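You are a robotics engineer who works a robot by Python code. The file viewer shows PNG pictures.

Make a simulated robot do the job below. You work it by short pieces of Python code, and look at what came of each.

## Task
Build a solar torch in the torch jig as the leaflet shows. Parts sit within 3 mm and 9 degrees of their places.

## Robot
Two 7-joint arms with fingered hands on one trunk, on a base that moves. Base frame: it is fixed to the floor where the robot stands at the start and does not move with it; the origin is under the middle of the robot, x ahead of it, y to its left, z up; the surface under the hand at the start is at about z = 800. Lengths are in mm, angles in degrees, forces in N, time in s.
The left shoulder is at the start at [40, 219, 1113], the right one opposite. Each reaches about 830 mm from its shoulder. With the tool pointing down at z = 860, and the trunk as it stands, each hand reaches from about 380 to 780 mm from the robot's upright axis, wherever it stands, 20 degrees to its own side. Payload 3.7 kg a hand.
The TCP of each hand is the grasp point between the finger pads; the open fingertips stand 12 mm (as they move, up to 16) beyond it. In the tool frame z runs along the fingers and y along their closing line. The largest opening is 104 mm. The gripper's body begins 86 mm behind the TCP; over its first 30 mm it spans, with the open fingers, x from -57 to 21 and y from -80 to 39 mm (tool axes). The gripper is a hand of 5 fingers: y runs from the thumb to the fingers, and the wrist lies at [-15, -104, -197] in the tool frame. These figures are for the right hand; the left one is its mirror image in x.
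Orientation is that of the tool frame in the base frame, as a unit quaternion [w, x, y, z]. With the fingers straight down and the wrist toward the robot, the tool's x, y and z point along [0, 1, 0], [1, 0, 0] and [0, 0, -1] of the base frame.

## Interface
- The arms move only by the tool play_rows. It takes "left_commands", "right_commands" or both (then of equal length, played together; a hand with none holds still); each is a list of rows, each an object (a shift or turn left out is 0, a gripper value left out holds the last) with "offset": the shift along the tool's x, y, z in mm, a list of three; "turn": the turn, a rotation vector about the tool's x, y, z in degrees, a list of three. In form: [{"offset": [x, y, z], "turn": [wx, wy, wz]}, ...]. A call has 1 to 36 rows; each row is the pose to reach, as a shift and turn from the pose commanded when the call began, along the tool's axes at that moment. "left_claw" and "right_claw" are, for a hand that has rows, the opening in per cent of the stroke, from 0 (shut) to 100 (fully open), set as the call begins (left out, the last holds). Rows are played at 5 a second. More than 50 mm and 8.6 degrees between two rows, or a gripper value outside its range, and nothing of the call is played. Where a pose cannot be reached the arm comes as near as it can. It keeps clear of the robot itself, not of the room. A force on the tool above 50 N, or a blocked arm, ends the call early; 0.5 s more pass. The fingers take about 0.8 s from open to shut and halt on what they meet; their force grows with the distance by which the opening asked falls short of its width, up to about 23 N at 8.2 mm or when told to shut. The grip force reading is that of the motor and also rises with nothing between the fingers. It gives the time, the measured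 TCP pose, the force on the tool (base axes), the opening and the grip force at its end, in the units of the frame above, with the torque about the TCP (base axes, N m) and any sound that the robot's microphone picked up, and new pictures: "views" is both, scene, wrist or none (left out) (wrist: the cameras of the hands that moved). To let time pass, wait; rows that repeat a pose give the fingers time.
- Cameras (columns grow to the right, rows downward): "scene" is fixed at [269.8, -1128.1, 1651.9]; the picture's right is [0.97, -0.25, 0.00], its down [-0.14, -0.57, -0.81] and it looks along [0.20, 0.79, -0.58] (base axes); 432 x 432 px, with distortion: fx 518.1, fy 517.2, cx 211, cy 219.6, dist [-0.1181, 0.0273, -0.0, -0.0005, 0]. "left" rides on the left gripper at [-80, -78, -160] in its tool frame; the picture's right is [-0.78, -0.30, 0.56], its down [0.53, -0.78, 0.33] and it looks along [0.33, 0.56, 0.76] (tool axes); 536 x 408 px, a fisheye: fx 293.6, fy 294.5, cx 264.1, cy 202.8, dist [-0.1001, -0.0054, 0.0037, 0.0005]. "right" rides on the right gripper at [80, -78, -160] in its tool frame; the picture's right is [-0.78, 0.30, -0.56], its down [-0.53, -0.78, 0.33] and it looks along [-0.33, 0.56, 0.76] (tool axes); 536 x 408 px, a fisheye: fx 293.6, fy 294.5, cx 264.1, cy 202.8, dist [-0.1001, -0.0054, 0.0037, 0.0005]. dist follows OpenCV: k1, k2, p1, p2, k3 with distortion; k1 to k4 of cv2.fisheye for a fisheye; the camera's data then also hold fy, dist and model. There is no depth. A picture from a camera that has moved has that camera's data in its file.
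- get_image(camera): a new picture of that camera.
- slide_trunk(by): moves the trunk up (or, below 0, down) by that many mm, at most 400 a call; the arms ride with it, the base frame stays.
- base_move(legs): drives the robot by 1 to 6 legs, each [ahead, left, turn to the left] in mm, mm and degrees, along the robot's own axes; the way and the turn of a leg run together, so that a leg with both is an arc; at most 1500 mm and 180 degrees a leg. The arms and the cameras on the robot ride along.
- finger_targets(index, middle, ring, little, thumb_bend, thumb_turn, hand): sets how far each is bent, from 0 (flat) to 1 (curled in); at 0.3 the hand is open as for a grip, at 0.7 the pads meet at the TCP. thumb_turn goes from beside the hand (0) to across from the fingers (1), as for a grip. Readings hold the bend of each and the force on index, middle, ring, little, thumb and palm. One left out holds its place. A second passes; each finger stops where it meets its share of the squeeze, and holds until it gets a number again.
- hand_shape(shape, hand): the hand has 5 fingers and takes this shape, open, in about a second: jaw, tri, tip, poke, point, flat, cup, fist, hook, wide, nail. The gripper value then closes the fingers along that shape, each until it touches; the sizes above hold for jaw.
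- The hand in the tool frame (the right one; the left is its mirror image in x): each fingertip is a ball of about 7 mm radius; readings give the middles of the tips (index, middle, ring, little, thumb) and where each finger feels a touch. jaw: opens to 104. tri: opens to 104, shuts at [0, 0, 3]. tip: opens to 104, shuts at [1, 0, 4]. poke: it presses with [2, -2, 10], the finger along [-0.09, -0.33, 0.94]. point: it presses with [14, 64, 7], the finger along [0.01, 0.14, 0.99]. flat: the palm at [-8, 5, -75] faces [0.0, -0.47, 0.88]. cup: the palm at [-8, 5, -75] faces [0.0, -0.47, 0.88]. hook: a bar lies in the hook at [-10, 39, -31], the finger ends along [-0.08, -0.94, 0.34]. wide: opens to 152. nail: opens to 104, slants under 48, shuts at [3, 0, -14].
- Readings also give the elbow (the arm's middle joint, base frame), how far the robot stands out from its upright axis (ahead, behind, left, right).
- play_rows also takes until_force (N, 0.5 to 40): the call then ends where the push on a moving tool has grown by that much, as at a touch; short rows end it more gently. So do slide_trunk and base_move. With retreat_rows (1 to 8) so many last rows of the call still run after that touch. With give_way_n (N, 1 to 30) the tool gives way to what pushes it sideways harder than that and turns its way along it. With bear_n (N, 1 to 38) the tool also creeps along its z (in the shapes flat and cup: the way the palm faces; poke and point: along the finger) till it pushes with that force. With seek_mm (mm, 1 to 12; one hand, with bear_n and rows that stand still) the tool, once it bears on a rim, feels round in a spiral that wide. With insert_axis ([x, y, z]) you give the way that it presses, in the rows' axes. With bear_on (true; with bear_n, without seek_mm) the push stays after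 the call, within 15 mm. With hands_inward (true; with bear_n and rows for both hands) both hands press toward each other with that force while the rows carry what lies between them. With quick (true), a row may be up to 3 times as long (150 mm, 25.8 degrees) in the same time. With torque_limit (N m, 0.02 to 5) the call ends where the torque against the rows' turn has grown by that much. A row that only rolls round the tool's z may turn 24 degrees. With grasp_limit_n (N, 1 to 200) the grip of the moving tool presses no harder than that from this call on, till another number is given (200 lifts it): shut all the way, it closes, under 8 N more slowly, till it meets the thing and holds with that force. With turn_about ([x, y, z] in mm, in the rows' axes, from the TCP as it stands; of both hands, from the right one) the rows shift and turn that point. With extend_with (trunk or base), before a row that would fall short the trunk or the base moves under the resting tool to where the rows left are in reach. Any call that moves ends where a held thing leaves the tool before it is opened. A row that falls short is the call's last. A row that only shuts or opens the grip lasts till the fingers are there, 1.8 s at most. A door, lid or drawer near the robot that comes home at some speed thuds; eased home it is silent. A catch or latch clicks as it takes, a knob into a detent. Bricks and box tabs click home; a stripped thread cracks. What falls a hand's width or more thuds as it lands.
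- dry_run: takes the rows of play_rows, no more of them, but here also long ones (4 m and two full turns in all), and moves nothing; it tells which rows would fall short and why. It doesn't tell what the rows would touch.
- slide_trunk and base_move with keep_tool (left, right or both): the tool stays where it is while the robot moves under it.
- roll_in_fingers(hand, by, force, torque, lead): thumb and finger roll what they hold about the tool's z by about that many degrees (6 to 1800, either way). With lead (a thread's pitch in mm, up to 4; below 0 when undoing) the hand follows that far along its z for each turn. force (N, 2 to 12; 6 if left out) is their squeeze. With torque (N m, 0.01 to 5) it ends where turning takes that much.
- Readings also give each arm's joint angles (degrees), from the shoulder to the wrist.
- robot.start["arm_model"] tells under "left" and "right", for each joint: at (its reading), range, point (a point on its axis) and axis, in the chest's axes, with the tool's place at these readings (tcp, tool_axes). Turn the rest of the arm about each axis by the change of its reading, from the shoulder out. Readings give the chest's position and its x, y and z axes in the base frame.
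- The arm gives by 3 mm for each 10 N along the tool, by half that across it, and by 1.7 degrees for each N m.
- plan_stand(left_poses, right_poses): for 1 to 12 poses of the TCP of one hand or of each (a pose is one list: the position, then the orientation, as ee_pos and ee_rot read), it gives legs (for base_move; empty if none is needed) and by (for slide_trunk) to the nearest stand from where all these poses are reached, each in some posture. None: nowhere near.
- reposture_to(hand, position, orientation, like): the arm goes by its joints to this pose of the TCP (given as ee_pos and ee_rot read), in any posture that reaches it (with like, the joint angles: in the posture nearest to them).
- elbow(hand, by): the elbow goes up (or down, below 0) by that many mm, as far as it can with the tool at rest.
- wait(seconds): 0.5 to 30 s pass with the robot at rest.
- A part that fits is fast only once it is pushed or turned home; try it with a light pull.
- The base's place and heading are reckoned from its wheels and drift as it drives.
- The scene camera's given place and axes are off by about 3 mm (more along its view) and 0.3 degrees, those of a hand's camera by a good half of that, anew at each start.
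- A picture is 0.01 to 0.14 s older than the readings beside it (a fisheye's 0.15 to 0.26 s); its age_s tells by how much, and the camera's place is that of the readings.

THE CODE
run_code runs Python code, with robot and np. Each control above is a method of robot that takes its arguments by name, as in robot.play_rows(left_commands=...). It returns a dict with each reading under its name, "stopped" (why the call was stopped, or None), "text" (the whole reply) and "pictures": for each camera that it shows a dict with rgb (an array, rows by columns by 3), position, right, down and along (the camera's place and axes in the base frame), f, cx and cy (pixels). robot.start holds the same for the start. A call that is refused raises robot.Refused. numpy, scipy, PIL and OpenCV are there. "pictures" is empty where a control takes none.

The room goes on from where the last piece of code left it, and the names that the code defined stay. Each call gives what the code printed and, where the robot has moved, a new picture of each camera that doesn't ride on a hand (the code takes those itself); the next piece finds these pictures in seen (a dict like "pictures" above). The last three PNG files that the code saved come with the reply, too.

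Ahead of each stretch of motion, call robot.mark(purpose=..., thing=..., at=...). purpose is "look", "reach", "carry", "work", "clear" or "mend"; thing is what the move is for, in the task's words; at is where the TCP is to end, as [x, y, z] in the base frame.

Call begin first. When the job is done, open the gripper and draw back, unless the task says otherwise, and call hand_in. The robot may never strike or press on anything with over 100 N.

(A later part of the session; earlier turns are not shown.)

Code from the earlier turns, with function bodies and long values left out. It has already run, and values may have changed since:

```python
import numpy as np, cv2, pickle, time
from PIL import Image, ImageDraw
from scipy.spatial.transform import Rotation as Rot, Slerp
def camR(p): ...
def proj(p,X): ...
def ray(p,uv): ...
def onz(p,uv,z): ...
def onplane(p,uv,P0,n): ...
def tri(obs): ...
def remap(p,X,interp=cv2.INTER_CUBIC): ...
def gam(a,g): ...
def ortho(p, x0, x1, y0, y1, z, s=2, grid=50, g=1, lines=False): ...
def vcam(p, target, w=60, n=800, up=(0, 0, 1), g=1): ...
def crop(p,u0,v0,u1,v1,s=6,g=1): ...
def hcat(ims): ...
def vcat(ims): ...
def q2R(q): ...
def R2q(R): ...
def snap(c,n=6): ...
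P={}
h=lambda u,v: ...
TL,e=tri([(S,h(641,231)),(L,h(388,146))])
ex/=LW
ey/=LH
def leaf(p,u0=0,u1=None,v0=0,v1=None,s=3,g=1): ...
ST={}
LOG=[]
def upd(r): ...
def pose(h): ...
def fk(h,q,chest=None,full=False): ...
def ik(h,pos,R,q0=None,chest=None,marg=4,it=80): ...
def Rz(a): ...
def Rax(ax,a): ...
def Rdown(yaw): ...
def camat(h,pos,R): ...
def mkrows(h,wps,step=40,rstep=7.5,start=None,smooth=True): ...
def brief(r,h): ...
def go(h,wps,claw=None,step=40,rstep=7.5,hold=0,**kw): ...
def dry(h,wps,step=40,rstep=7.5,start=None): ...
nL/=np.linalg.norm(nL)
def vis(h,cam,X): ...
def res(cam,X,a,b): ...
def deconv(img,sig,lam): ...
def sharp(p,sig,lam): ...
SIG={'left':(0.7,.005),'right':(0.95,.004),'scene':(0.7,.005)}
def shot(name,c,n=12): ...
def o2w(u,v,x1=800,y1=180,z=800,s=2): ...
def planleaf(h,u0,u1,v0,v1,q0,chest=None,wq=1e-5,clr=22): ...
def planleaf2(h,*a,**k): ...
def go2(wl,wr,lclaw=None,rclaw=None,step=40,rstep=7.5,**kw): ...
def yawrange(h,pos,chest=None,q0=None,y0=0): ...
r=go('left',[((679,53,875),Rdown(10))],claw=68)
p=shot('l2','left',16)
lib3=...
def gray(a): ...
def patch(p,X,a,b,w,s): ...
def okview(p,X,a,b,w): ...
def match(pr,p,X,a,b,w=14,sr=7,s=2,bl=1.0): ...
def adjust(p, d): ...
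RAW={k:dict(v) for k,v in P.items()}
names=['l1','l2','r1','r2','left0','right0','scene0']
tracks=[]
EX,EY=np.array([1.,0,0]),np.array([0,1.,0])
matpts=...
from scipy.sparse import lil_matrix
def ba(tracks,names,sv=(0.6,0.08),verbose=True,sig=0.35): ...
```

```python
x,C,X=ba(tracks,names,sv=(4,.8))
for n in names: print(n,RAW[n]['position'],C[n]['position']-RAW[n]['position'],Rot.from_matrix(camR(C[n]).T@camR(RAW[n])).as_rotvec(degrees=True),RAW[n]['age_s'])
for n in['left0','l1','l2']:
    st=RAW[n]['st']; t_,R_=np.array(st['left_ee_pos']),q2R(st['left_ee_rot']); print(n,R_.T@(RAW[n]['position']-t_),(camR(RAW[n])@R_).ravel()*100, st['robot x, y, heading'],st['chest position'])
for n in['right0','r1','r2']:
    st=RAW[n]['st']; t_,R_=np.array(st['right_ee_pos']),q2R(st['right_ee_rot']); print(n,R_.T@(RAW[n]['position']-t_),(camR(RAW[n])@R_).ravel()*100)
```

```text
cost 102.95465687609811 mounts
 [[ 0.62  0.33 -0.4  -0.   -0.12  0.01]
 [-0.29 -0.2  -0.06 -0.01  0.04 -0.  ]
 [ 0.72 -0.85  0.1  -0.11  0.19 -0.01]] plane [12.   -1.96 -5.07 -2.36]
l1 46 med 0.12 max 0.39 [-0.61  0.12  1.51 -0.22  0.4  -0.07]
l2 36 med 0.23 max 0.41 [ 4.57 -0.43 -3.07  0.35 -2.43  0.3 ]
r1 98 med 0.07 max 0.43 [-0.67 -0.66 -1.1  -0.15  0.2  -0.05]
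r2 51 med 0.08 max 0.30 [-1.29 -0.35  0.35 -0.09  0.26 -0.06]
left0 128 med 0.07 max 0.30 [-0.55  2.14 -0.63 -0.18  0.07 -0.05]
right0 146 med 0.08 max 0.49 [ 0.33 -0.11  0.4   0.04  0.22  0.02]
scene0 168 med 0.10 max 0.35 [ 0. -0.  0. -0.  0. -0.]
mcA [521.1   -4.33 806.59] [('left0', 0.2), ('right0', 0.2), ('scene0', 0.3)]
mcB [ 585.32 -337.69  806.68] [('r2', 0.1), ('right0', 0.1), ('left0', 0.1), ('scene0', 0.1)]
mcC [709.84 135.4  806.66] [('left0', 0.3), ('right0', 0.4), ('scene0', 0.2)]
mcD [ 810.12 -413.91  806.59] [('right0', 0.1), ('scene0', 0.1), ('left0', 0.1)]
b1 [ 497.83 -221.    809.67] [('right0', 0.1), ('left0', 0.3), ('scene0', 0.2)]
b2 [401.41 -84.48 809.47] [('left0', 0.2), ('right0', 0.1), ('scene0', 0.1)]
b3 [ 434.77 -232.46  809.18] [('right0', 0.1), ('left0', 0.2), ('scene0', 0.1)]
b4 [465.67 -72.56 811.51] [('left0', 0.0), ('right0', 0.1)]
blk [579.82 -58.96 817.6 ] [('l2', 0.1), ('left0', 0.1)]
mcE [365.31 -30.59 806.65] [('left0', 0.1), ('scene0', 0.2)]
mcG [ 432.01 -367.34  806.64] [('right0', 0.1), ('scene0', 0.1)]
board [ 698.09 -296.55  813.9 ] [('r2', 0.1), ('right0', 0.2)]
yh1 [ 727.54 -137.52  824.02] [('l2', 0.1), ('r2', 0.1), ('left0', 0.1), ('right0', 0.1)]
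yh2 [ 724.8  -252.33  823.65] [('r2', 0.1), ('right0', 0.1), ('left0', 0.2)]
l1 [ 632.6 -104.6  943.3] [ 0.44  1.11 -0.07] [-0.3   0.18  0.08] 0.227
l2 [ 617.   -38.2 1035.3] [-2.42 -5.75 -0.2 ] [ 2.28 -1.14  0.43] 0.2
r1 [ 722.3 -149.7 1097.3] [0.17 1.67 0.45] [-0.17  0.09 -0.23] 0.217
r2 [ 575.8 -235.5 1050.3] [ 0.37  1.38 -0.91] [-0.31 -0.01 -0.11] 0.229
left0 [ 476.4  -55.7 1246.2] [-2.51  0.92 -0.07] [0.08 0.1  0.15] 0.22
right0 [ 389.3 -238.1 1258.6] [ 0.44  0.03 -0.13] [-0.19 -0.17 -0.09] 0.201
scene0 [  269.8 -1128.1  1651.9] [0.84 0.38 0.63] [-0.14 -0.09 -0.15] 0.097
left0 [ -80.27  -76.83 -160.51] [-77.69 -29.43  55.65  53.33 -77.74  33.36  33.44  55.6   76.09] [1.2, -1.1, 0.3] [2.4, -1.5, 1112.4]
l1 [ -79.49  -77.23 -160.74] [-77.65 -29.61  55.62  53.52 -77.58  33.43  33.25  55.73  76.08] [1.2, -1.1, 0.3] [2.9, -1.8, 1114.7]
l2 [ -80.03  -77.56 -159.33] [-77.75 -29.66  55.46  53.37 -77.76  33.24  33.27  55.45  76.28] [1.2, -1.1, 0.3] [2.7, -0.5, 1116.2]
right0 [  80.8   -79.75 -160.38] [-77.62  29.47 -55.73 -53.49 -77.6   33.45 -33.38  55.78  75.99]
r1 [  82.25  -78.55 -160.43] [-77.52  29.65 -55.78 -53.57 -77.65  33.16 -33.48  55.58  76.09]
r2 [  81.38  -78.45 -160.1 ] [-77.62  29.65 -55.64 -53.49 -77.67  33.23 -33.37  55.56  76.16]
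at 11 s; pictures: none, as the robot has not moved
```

```python
p2=shot('l2b','left',8); p=RAW['l2']
print(p2['position'],p['position'],p2['along'],p['along'],p2['std'],p['std'],np.abs(p2['rgbf']-p['rgbf']).mean())
tr=[t for t in tracks if any(o[0]=='l2' for o in t['ob'])]
x,C,X=ba(tracks,[n for n in names if n!='l2'],sv=(.6,.1))
im=Image.fromarray(gam(p2['rgb'],.8)).resize((1072,816),Image.BICUBIC); dr=ImageDraw.Draw(im)
c=adjust(p,x[:6])
for j,t in enumerate(tracks):
    for n,uv in t['ob']:
        if n=='l2' and len(t['ob'])>2:
            a=uv*2+.5; e=(proj(c,X[j])-uv)*2*5; dr.line([*a,*(a+e)],fill=(255,0,0),width=2); dr.ellipse([*(a-2),*(a+2)],fill=(0,0,255))
im.save('a.png')
print(ST['left_joint angles'],fk('left',ST['left_joint angles']),pose('left'))
```

```text
[ 617.   -38.2 1035.3] [ 617.   -38.2 1035.3] [ 0.49  0.42 -0.76] [ 0.49  0.42 -0.76] 3.5249423001983806 4.255142801916615 1.1358106
cost 78.5485871302045 mounts
 [[ 0.7  -0.04 -0.86 -0.19  0.08 -0.  ]
 [ 0.55  0.05  0.51 -0.12  0.23 -0.03]
 [ 0.97  0.03  0.09 -0.11  0.19  0.03]] plane [11.14 -1.9  -5.14 -1.95]
l1 46 med 0.06 max 0.28 [ 0.04 -0.6   0.15  0.02  0.03 -0.05]
r1 98 med 0.07 max 0.44 [-0.06  0.03 -0.56 -0.05 -0.   -0.02]
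r2 51 med 0.08 max 0.21 [-0.34  0.13  0.33 -0.03  0.   -0.04]
left0 128 med 0.08 max 0.40 [ 0.05  0.6  -0.25 -0.07 -0.01  0.05]
right0 146 med 0.08 max 0.55 [ 0.46 -0.15  0.29  0.05  0.06  0.06]
scene0 168 med 0.10 max 0.37 [ 0.  0.  0. -0.  0.  0.]
mcA [521.11  -6.24 807.01] [('left0', 0.2), ('right0', 0.1), ('scene0', 0.3)]
mcB [ 584.92 -339.38  807.12] [('r2', 0.1), ('right0', 0.2), ('left0', 0.2), ('scene0', 0.1)]
mcC [709.56 132.93 807.08] [('left0', 0.3), ('right0', 0.4), ('scene0', 0.2)]
mcD [ 809.26 -415.59  807.  ] [('right0', 0.1), ('scene0', 0.2), ('left0', 0.1)]
b1 [ 497.66 -222.66  810.2 ] [('right0', 0.2), ('left0', 0.3), ('scene0', 0.2)]
b2 [401.47 -86.18 810.02] [('left0', 0.1), ('right0', 0.1), ('scene0', 0.2)]
b3 [ 434.67 -234.05  809.75] [('right0', 0.1), ('left0', 0.2), ('scene0', 0.1)]
b4 [465.67 -74.38 812.29] [('left0', 0.1), ('right0', 0.1)]
blk [580.34 -61.12 815.81] [('left0', 0.0)]
mcE [365.35 -32.31 807.07] [('left0', 0.1), ('scene0', 0.2)]
mcG [ 431.76 -368.72  807.05] [('right0', 0.1), ('scene0', 0.2)]
board [ 697.44 -298.21  814.49] [('r2', 0.1), ('right0', 0.2)]
yh1 [ 726.67 -139.54  824.8 ] [('r2', 0.1), ('left0', 0.2), ('right0', 0.1)]
yh2 [ 724.22 -254.11  824.06] [('r2', 0.1), ('right0', 0.2), ('left0', 0.2)]
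[84.6, 9.2, -88.1, 55.7, -127.7, 68.5, -116.3] (array([677.26,  55.22, 877.42]), array([[-0.18,  0.98,  0.  ],
       [ 0.98,  0.18, -0.01],
       [-0.01,  0.  , -1.  ]])) (array([679.8,  53.4, 875.7]), array([[-0.17,  0.98,  0.  ],
       [ 0.98,  0.17, -0.  ],
       [-0.  ,  0.  , -1.  ]]))
at 11 s; pictures: a.png
```

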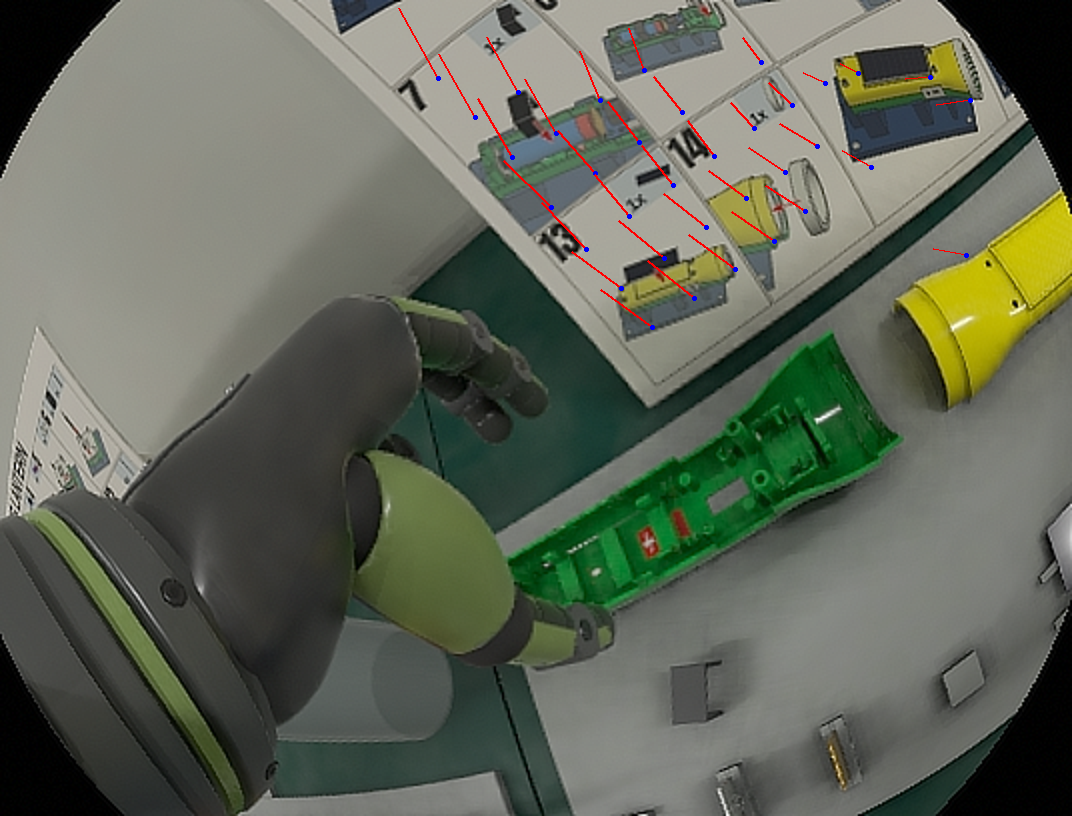

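```python
MOUNT={'left':x[:6].copy(),'right':x[6:12].copy(),'scene':x[12:18].copy()}
for n in C: 
    C[n]['rgb']=P[n]['rgb']; P[n]=C[n]
tracksX=X.copy()
def shot(name,c,n=10):
    p=snap(c,n); p['st']=dict(ST); p['cam']=c; p['rgb']=deconv(p['rgbf'],*SIG[c]); RAW[name]=p
    pickle.dump(p,open('P_'+name+'.pkl','wb')); P[name]=adjust(p,MOUNT[c]); return P[name]
r=upd(robot.wait(seconds=0.5)); brief(r,'left')
p=shot('l2','left',16)
for j,t in enumerate(tracks):
    t['X']=tracksX[j].copy(); ob=[o for o in t['ob'] if o[0]!='l2']
    if len(ob)<len(t['ob']) and t['pl']=='leaf' and ob:
        ref=P[ob[0][0]]; Xr=onplane(ref,ob[0][1],t['X'],nL)
        uv,c,an=match(ref,p,Xr,ex,ey,14,5)
        if uv is not None and c>.9: ob.append(('l2',uv)); print(np.round(uv-proj(p,t['X']),1),end=' ')
    t['ob']=ob
tracks=[t for t in tracks if len(t['ob'])>=2]
x,C,X=ba(tracks,names,sv=(.5,.1))
```

```text
[11.2] stop=None pos=[679.3, 53.6, 875.8] F=[0.4, 0.3, 0.0] T=[0.0, 0.0, 0.01] gap=71.5 gf=0.0 ff=[0.1, 0.0, 0.1, 0.1, 0.0, 0.1]
[ 1.  -0.5] [ 0.8 -0.4] [ 0.7 -0.6] [ 0.8 -1. ] [ 0.7 -0.8] [ 0.6 -1.1] [ 0.6 -1. ] [ 0.8 -0.6] [ 0.9 -0.5] [ 0.6 -0.7] [ 0.4 -0.7] [ 0.5 -1. ] [ 0.3 -0.7] [ 0.3 -0.5] [ 0.4 -0.7] [ 0.4 -0.7] [ 0.5 -1. ] [ 0.4 -0.8] [ 0.5 -0.4] [ 0.5 -0.7] [ 0.2 -0.9] [ 0.2 -0.8] [ 0.3 -0.9] [ 0.2 -0.7] [ 0.2 -0.8] [ 0.2 -0.8] [ 0.2 -0.4] [ 0.1 -0.7] [ 0. -1.] [ 0.  -0.7] [ 0.  -0.6] [-0.1 -0.4] [-0.2 -0.5] [-0.2 -0.5] cost 85.91710803997364 mounts
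 [[ 0.84  0.13 -1.02 -0.2   0.1  -0.  ]
 [ 0.6   0.18  0.76 -0.13  0.25 -0.03]
 [ 1.   -0.01 -0.54 -0.13  0.2   0.04]] plane [11.44 -1.94 -5.14 -2.26]
l1 46 med 0.07 max 0.35 [ 0.21 -0.78  0.16  0.05  0.06 -0.08]
l2 34 med 0.08 max 0.20 [-0.25  0.45 -0.21 -0.04 -0.03  0.03]
r1 98 med 0.07 max 0.44 [-0.08  0.01 -0.46 -0.04 -0.01 -0.03]
r2 51 med 0.08 max 0.21 [-0.25  0.09  0.34 -0.04  0.   -0.04]
left0 127 med 0.08 max 0.39 [ 0.12  0.35 -0.04 -0.06 -0.    0.04]
right0 146 med 0.08 max 0.51 [ 0.38 -0.08  0.18  0.05  0.07  0.06]
scene0 168 med 0.10 max 0.34 [ 0. -0. -0. -0.  0.  0.]
mcA [521.13  -6.54 806.69] [('left0', 0.2), ('right0', 0.1), ('scene0', 0.3)]
mcB [ 584.94 -339.79  806.81] [('r2', 0.1), ('right0', 0.2), ('left0', 0.2), ('scene0', 0.1)]
mcC [709.63 132.63 806.76] [('left0', 0.3), ('right0', 0.4), ('scene0', 0.2)]
mcD [ 809.41 -416.08  806.69] [('right0', 0.1), ('scene0', 0.2), ('left0', 0.1)]
b1 [ 497.66 -223.01  809.9 ] [('right0', 0.2), ('left0', 0.3), ('scene0', 0.2)]
b2 [401.45 -86.48 809.71] [('left0', 0.1), ('right0', 0.1), ('scene0', 0.2)]
b3 [ 434.65 -234.4   809.46] [('right0', 0.2), ('left0', 0.2), ('scene0', 0.1)]
b4 [465.67 -74.69 812.02] [('left0', 0.1), ('right0', 0.1)]
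mcE [365.3  -32.61 806.76] [('left0', 0.2), ('scene0', 0.2)]
mcG [ 431.72 -369.1   806.73] [('right0', 0.1), ('scene0', 0.2)]
board [ 697.53 -298.62  814.16] [('r2', 0.1), ('right0', 0.2)]
yh1 [ 726.76 -139.88  824.52] [('r2', 0.0), ('left0', 0.2), ('right0', 0.1)]
yh2 [ 724.29 -254.48  823.81] [('r2', 0.1), ('right0', 0.2), ('left0', 0.2)]
at 11 s; pictures: scene
```

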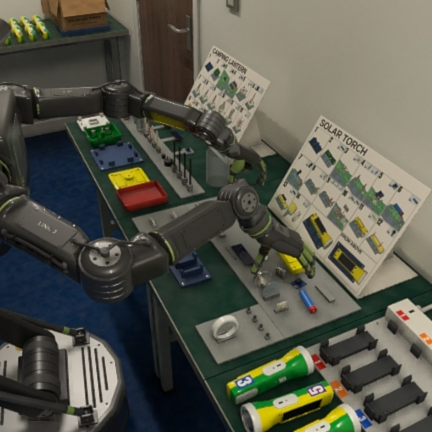

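```python
MOUNT={'left':x[:6].copy(),'right':x[6:12].copy(),'scene':x[12:18].copy()}
for n in C: P[n]=C[n]
lib4=r'''
V={}
def ticks(im,st=100):
    dr=ImageDraw.Draw(im)
    for u in range(st,im.width,st):
        dr.text((u-9,2),str(u),fill=(255,255,0))
        for v in range(st,im.height,st): dr.line([u-2,v,u+2,v],fill=(255,0,255)); dr.line([u,v-2,u,v+2],fill=(255,0,255))
    for v in range(st,im.height,st): dr.text((2,v-5),str(v),fill=(255,255,0))
    return im
def vv(name,target,w,n=700,g=.7,up=(0,0,1),key=None,wire=None,nh=None,pts=None):
    p=P[name]; t=np.array(target,float); a=t-p['position']; D=np.linalg.norm(a); a/=D
    r=np.cross(a,np.array(up,float)); r/=np.linalg.norm(r); dn=np.cross(a,r); nh=nh or n
    cu=(np.arange(n)-(n-1)/2)/n*w; cv_=(np.arange(nh)-(nh-1)/2)/n*w
    X=t+cu[None,:,None]*r+cv_[:,None,None]*dn
    q=dict(position=p['position'],right=r,down=dn,along=a,f=D*n/w,fy=D*n/w,cx=(n-1)/2,cy=(nh-1)/2,dist=np.zeros(5),model='radial',src=name)
    q['rgb']=gam(remap(p,X,cv2.INTER_LANCZOS4),g); V[key or name]=q
    im=ticks(Image.fromarray(q['rgb'])); dr=ImageDraw.Draw(im); dr.text((4,nh-12),name,fill=(255,255,0))
    for W in (wire or []):
        col=(255,60,60)
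        if isinstance(W,tuple): W,col=W
        dr.line([tuple(u) for u in proj(q,np.array(W,float))],fill=col,width=1)
    for X in (pts if pts is not None else []):
        u,v=proj(q,np.array(X,float)); dr.line([u-5,v,u+5,v],fill=(0,255,255)); dr.line([u,v-5,u,v+5],fill=(0,255,255))
    return im
def T3(**kw):
    X,e=tri([(V[k],np.array(uv,float)) for k,uv in kw.items()]); return X,e
def circ(c,r,ax=2,n=24,a0=0,a1=360):
    t=np.radians(np.linspace(a0,a1,n+1)); o=np.zeros((n+1,3)); i,j=[(1,2),(2,0),(0,1)][ax]
    o[:,i]=r*np.cos(t); o[:,j]=r*np.sin(t); return o+np.array(c,float)
def box(x0,x1,y0,y1,z0,z1):
    r=lambda z:[(x0,y0,z),(x1,y0,z),(x1,y1,z),(x0,y1,z),(x0,y0,z)]
    if z0==z1: return [np.array(r(z0),float)]
    return [np.array(r(z0),float),np.array(r(z1),float)]+[np.array([(x,y,z0),(x,y,z1)],float) for x in(x0,x1) for y in(y0,y1)]
def xf(F,W):
    t,R=F
    if isinstance(W,list): return [xf(F,w) for w in W]
    return np.array(W,float)@R.T+t
def loc(F,X): return (np.array(X,float)-F[0])@F[1]
def fortho(name,F,u0,u1,v0,v1,w,s=8,grid=10,g=.7,wire=None,ax=(0,1,2)):
    # plane of frame F: right=+u, up=+v
    p=P[name]; us=u0+(np.arange(int((u1-u0)*s))+.5)/s; vs=v1-(np.arange(int((v1-v0)*s))+.5)/s
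    G=np.zeros((len(vs),len(us),3)); G[...,ax[0]]=us[None,:]; G[...,ax[1]]=vs[:,None]; G[...,ax[2]]=w
    im=Image.fromarray(gam(remap(p,xf(F,G),cv2.INTER_LANCZOS4),g)); dr=ImageDraw.Draw(im)
    for u in np.arange(np.ceil(u0/grid)*grid,u1,grid):
        a=(u-u0)*s; dr.text((a-6,2),f'{u:g}',fill=(255,255,0))
        for v in np.arange(np.ceil(v0/grid)*grid,v1,grid):
            b=(v1-v)*s; dr.line([a-2,b,a+2,b],fill=(255,0,255)); dr.line([a,b-2,a,b+2],fill=(255,0,255))
    for v in np.arange(np.ceil(v0/grid)*grid,v1,grid): dr.text((2,(v1-v)*s-5),f'{v:g}',fill=(255,255,0))
    dr.text((30,im.height-12),f'{name} @{w}',fill=(255,255,0))
    c=loc(F,p['position'])
    for W in (wire or []):
        col=(255,60,60)
        if isinstance(W,tuple): W,col=W
        W=loc(F,W); k=(w-c[ax[2]])/(W[:,ax[2]]-c[ax[2]]); Q=c+(W-c)*k[:,None]
        dr.line([((q[ax[0]]-u0)*s,(v1-q[ax[1]])*s) for q in Q],fill=col,width=1)
    return im
'''
open('lib4.py','w').write(lib4); exec(lib4)
UP=(1,0,0)
vv('l1',(690,10,822),170,1400,.6,UP,nh=800).save('a.png')
vv('l2',(687,15,822),190,1400,.6,UP,nh=700).save('b.png')
vcat([vv('left0',(685,20,822),200,1400,.6,UP,nh=600),vv('right0',(685,20,822),200,1400,.6,UP,nh=600)]).save('c.png')
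```

```text
at 11 s; pictures: a.png, b.png, c.png
```

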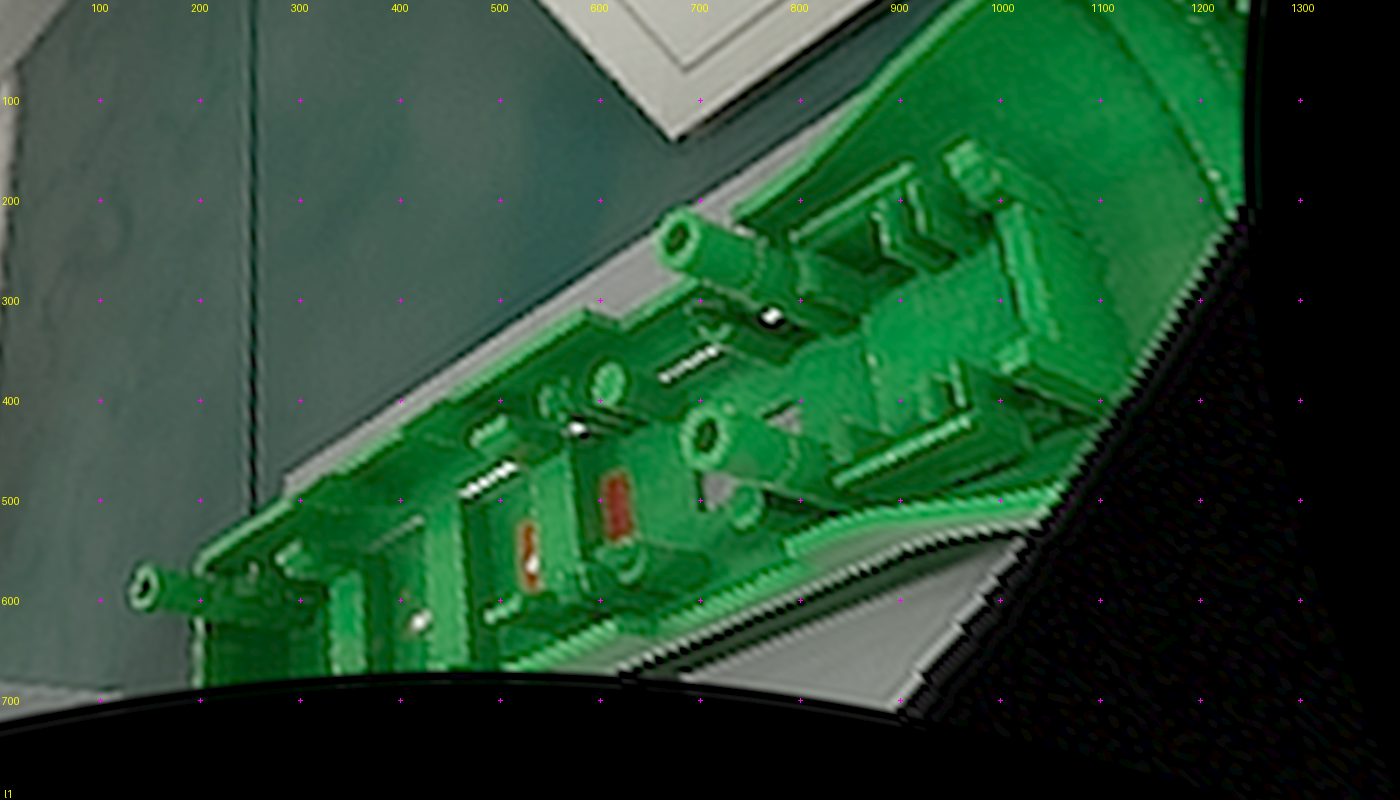

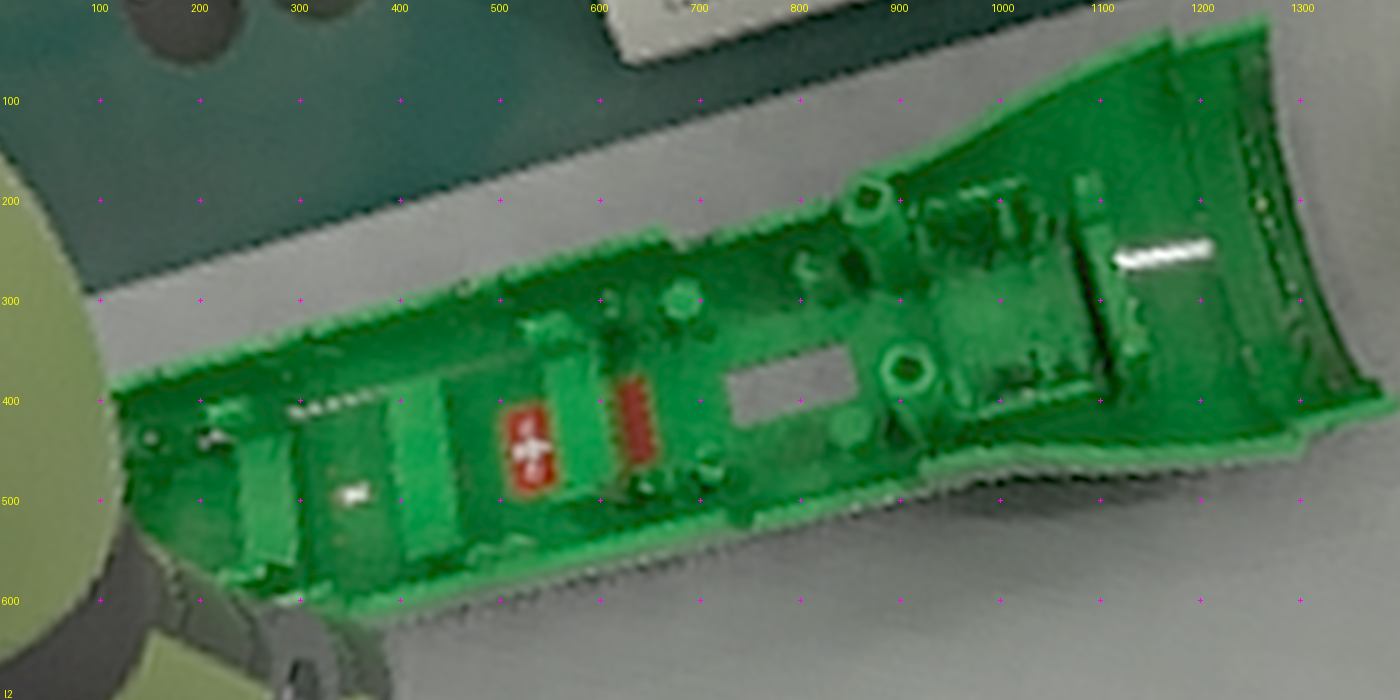

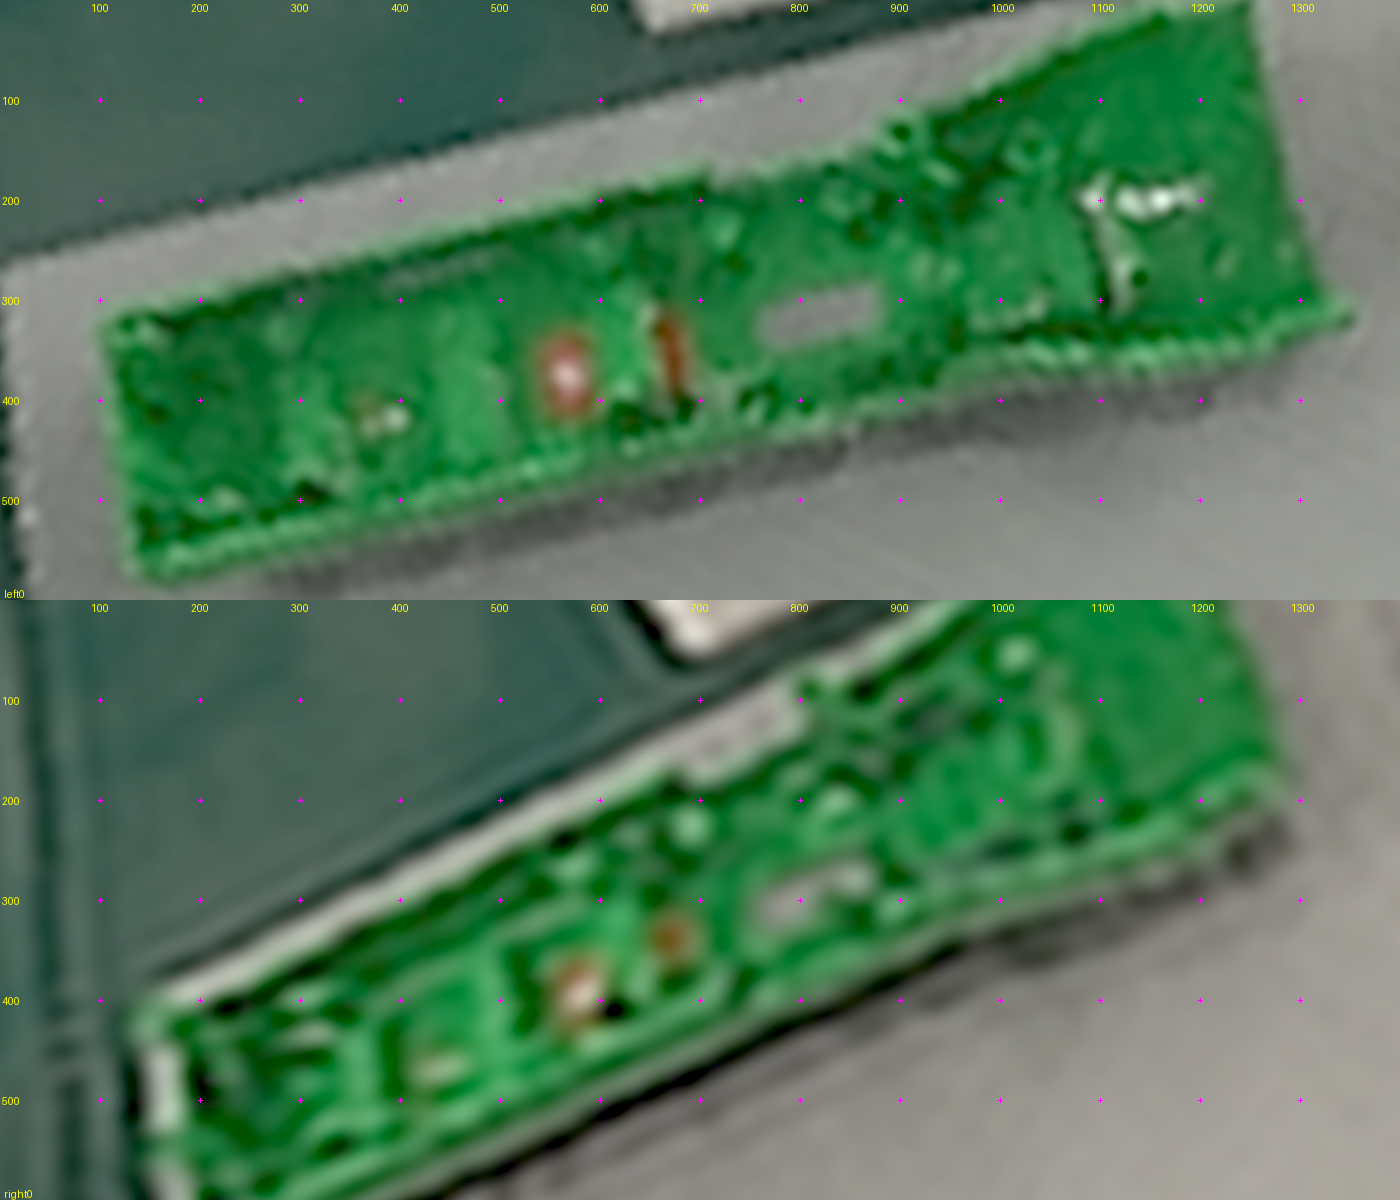

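```python
G={}
for k,o in dict(postF=dict(l1=(680,241),l2=(869,199),left0=(901,130)),postN=dict(l1=(707,437),l2=(908,369),right0=(835,204)),
  tailpostF=dict(l1=(143,588),left0=(128,326),right0=(150,412)),
  red=dict(l1=(619,506),l2=(635,421),left0=(669,348),right0=(671,339)),minus=dict(l1=(419,622),l2=(353,495)),
  padF=dict(l1=(609,384),l2=(681,299),left0=(725,229),right0=(691,226)),padN=dict(l1=(746,507),l2=(851,428)),
  notchF=dict(l1=(589,310),l2=(665,232),left0=(708,168)),notchN=dict(l1=(787,547),l2=(921,467)),notchN0=dict(l1=(614,628),l2=(729,516)),
  headF=dict(l2=(1267,20),left0=(1250,-5)),headN=dict(l2=(1405,407),left0=(1355,318),right0=(1290,185)),
  uF=dict(l1=(962,155),l2=(1087,183)),uN=dict(l1=(1015,355),l2=(1133,343)),
  tailF=dict(l1=(196,560),left0=(98,318)),
  ).items():
    X_,e=T3(**o); G[k]=X_; print(k,X_,e)
```

```text
postF [695.13 -12.63 848.37] [2.25, 2.23, 0.68]
postN [673.63 -17.26 849.82] [7.07, 4.36, 6.82]
tailpostF [674.89  95.72 848.98] [2.36, 3.78, 5.26]
red [678.42  24.1  822.28] [6.24, 6.65, 5.79, 7.48]
minus [669.68  64.94 822.15] [0.04, 0.04]
padF [690.36  14.67 832.76] [0.84, 1.39, 1.77, 2.86]
padN [671.45  -7.27 832.98] [0.92, 0.77]
notchF [699.61  16.49 834.4 ] [2.3, 0.9, 1.22]
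notchN [664.99 -16.26 837.08] [0.4, 0.33]
notchN0 [659.96   7.08 838.12] [1.72, 1.5]
headF [719.03 -60.83 835.74] [2.14, 1.82]
headN [671.82 -72.03 826.97] [5.77, 6.61, 5.6]
uF [700.   -37.94 835.65] [0.0, 0.0]
uN [678.86 -41.84 835.27] [2.1, 1.58]
tailF [682.41 104.59 836.58] [0.11, 0.12]
at 11 s; pictures: none, as the robot has not moved
```

```python
def frame(o,yaw): return (np.array(o,float),Rz(yaw))
FG=frame((662.4,100.8,836),-79.2)
for k,v in G.items(): print(k,loc(FG,v))
FJ0=frame((435,-88,809),-79.7)
vcat([fortho('left0',FJ0,-25,165,-45,45,w,7,g=.5) for w in(0,28)]).save('a.png')
vcat([fortho('right0',FJ0,-25,165,-45,45,w,7,g=.5) for w in(0,28)]).save('b.png')
vcat([fortho('l2',FG,-10,180,-35,35,0,7,g=.6),fortho('left0',FG,-10,180,-35,35,0,7,g=.6)]).save('c.png')
```

```text
postF [117.55  10.9   12.37]
postN [118.08 -11.09  13.82]
tailpostF [ 7.32 11.31 12.98]
red [ 78.35   1.37 -13.72]
minus [ 36.59   0.44 -13.85]
padF [89.84 11.32 -3.24]
padN [107.86 -11.36  -3.02]
notchF [89.79 20.76 -1.6 ]
notchN [115.47 -19.39   1.08]
notchN0 [ 91.6  -19.96   2.12]
headF [169.38  25.34  -0.26]
headN [171.53 -23.13  -9.03]
uF [143.33  10.93  -0.35]
uN [143.2  -10.56  -0.73]
tailF [ 0.03 20.36  0.58]
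at 11 s; pictures: a.png, b.png, c.png
```

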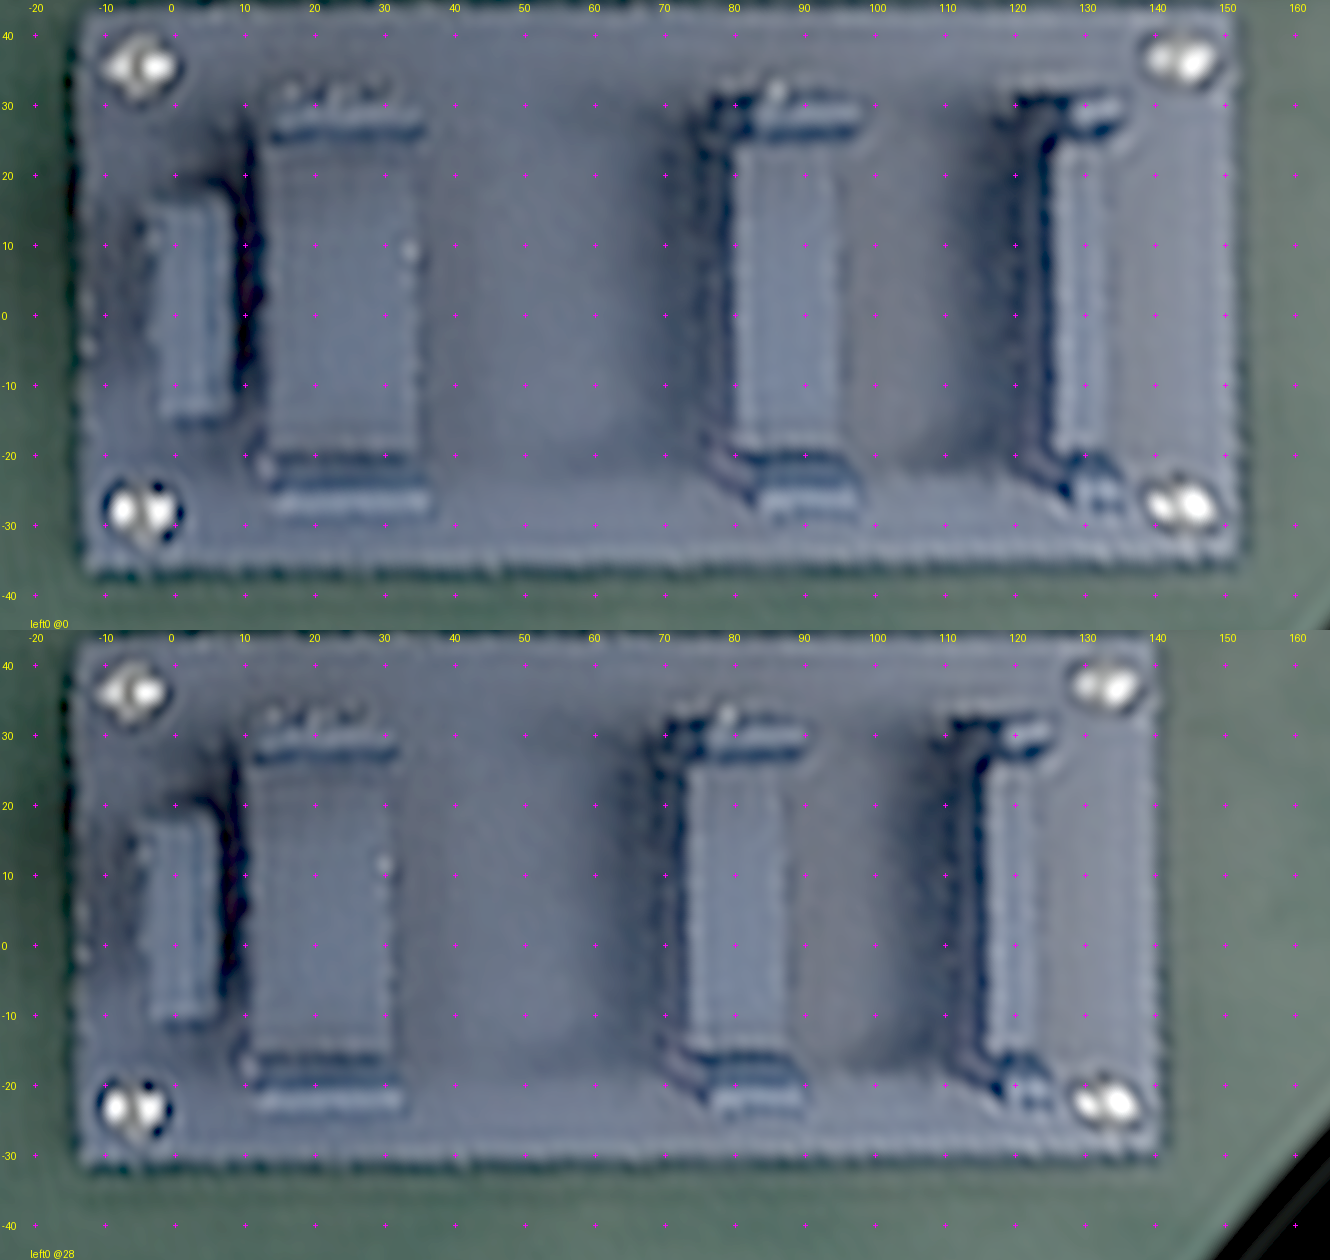

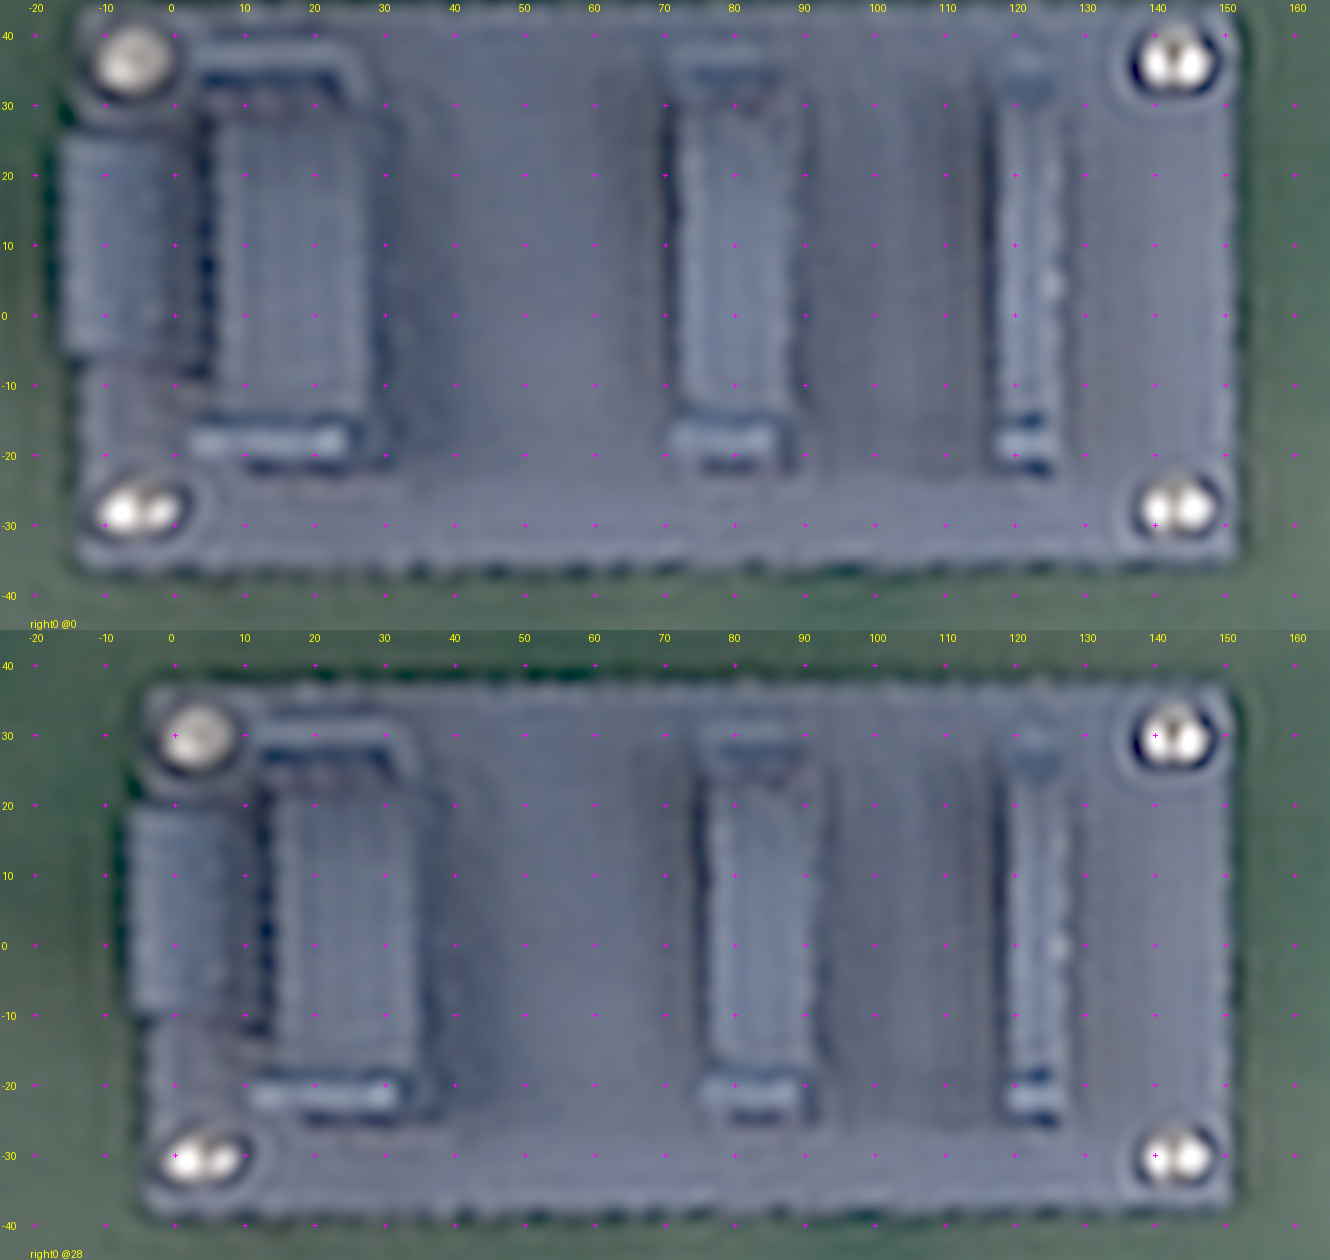

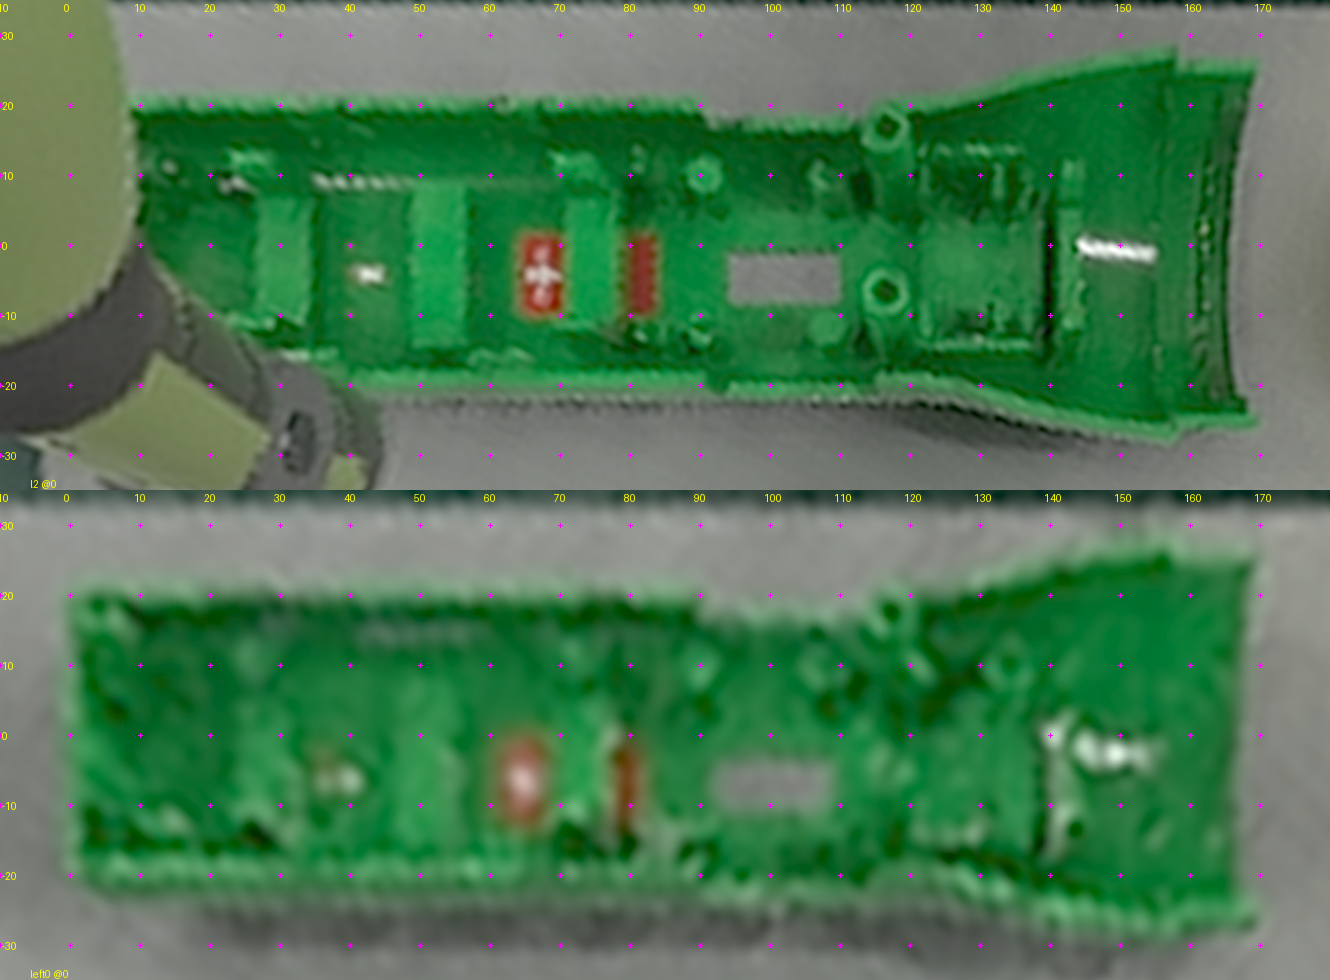

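```python
lib5=r'''
def mkrows(h,wps,step=40,rstep=7.5,start=None,ease=True,blend=0):
    p0,R0=pose(h) if start is None else start
    ps=[p0]+[np.array(w[0],float) for w in wps]; Rs=[R0]+[w[1] for w in wps]
    st=[(w[2] if len(w)>2 else step) for w in wps]
    seg=np.array([max(np.linalg.norm(ps[i+1]-ps[i])/st[i],np.degrees(Rot.from_matrix(Rs[i].T@Rs[i+1]).magnitude())/rstep,1e-3) for i in range(len(wps))])
    T=np.r_[0,np.cumsum(seg)]; sl=Slerp(T,Rot.from_matrix(Rs)); ps=np.array(ps)
    at=lambda t:np.array([np.interp(t,T,ps[:,j]) for j in range(3)])
    if ease and T[-1]>1.0:
        n=int(np.ceil(T[-1]+1.2)); w=np.ones(n); w[0]=.65; w[-1]=.15
        if n>=4: w[-2]=.65; 
        while T[-1]/w.sum()>1.08: w=np.insert(w,1,1.)
    else: w=np.ones(max(1,int(np.ceil(T[-1]-1e-6))))
    ts=np.minimum(np.cumsum(w)/w.sum()*T[-1],T[-1]); rows=[]
    for t in ts:
        b=min(blend,t,T[-1]-t)
        p=np.mean([at(t+d) for d in np.linspace(-b,b,7)],0); R=sl(t).as_matrix()
        rows.append({'offset':[float(x) for x in R0.T@(p-p0)],'turn':[float(x) for x in Rot.from_matrix(R0.T@R).as_rotvec(degrees=True)]})
    return rows
def go(h,wps,claw=None,step=40,rstep=7.5,hold=0,ease=True,blend=.6,**kw):
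    rows=mkrows(h,wps,step,rstep,ease=ease,blend=blend); rows+= [rows[-1]]*hold
    a={h+'_commands':rows}
    if claw is not None: a[h+'_claw']=claw
    r=upd(robot.play_rows(**a,**kw)); brief(r,h); LOG.append((h,wps,r['text'])); return r
def still(h,n=1,claw=None,**kw):
    a={h+'_commands':[{'offset':[0,0,0]}]*n}
    if claw is not None: a[h+'_claw']=claw
    r=upd(robot.play_rows(**a,**kw)); brief(r,h); print('   tips',r[h+'_fingertips']); return r
def mark(purpose,thing,at): robot.mark(purpose=purpose,thing=thing,at=[float(round(x,1)) for x in at])
def tips(h):
    p,R=pose(h); return p+np.array(ST[h+'_fingertips'])@R.T
def yawof(R): return np.degrees(np.arctan2(R[1,1],R[0,1]))
'''
open('lib5.py','w').write(lib5); exec(lib5)
g=xf(FG,(51,0,-1.7)); print(g)
mark('reach','green lower shell',g)
r=go('left',[(g,Rdown(10.8))],step=18)
r=still('left',1,claw=0,grasp_limit_n=12)
print(r['text'])
p=shot('l3','left',8)
Image.fromarray(gam(p['rgb'],.8)).resize((1072,816),Image.BICUBIC).save('a.png')
fortho('l3',FG,-10,180,-35,35,0,7,g=.6).save('b.png')
```

```text
[671.96  50.7  834.3 ]
[12.9] stop=None pos=[673.2, 51.0, 832.7] F=[0.7, 0.0, -0.4] T=[-0.04, -0.01, 0.01] gap=71.5 gf=0.0 ff=[0.0, 0.0, 0.0, 0.0, 0.1, 0.0]
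    left joints allow a turn about the tool's z of: [40.0, -40.0]
[15.0] stop=None pos=[673.2, 50.7, 832.7] F=[-0.5, 0.0, 0.8] T=[-0.01, 0.0, 0.02] gap=35.5 gf=12.0 ff=[6.2, 5.9, 0.1, 0.1, 11.8, 0.0]
    left joints allow a turn about the tool's z of: [40.0, -40.0]
   tips [[-8.1, 23.7, 3.4], [8.8, 22.4, 4.0], [25.1, -6.9, -59.3], [36.2, -8.1, -66.4], [-0.3, -28.3, 3.2]]
time_s: 15.0
left_ee_pos: [673.2, 50.7, 832.7]
left_ee_rot: [0.0, 0.64, 0.769, -0.001]
left_force: [-0.5, 0.0, 0.8]
left_mean force: [0.04, -0.1, 0.11]
left_wrist_torque: [-0.01, 0.0, 0.02]
left_finger_gap: 35.5
left_grasp_force: 12.0
left_shape: tri
left_bend: [0.58, 0.58, 0.98, 0.99, 0.55, 1.0]
left_finger forces: [6.2, 5.9, 0.1, 0.1, 11.8, 0.0]
left_fingertips: [[-8.1, 23.7, 3.4], [8.8, 22.4, 4.0], [25.1, -6.9, -59.3], [36.2, -8.1, -66.4], [-0.3, -28.3, 3.2]]
left_touch: [[-8.8, 18.3, 3.5], [7.7, 18.0, 3.8], -, -, [-0.2, -23.4, 2.8]]
left_joint angles: [81.0, 8.7, -90.2, 55.5, -130.4, 65.7, -112.9]
left_elbow: [353.7, 243.7, 1067.2]
right_ee_pos: [639.3, -330.3, 890.3]
right_ee_rot: [0.002, 0.767, 0.642, 0.002]
right_force: [-0.5, -0.1, 0.2]
right_mean force: [0.31, -0.07, 0.07]
right_wrist_torque: [0.01, 0.02, 0.02]
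right_finger_gap: 103.7
right_grasp_force: 0.0
right_shape: jaw
right_bend: [0.3, 0.3, 0.3, 0.3, 0.3, 0.97]
right_finger forces: [0.0, 0.0, 0.0, 0.0, 0.1, 0.0]
right_fingertips: [[5.9, 57.3, 2.8], [-10.8, 59.3, 4.1], [-28.2, 59.7, 0.3], [-43.2, 57.0, -18.9], [-0.1, -58.7, 1.8]]
right_joint angles: [76.0, 47.9, -72.1, 77.5, -124.9, 65.9, -138.0]
right_elbow: [261.8, -441.0, 1067.5]
left joints allow a turn about the tool's z of: [40.0, -40.0]
trunk travel left (down, up): [-355.0, 117.0]
robot x, y, heading: [1.2, -1.1, 0.3]
stands out: [732.0, 371.0, 313.0, 514.0]
chest position: [2.6, -0.9, 1116.2]
chest axes: [[1.0, 0.0, -0.0031], [0.0, 1.0, 0.0014], [0.0031, -0.0014, 1.0]]
at 15 s; pictures: scene, a.png, b.png
```

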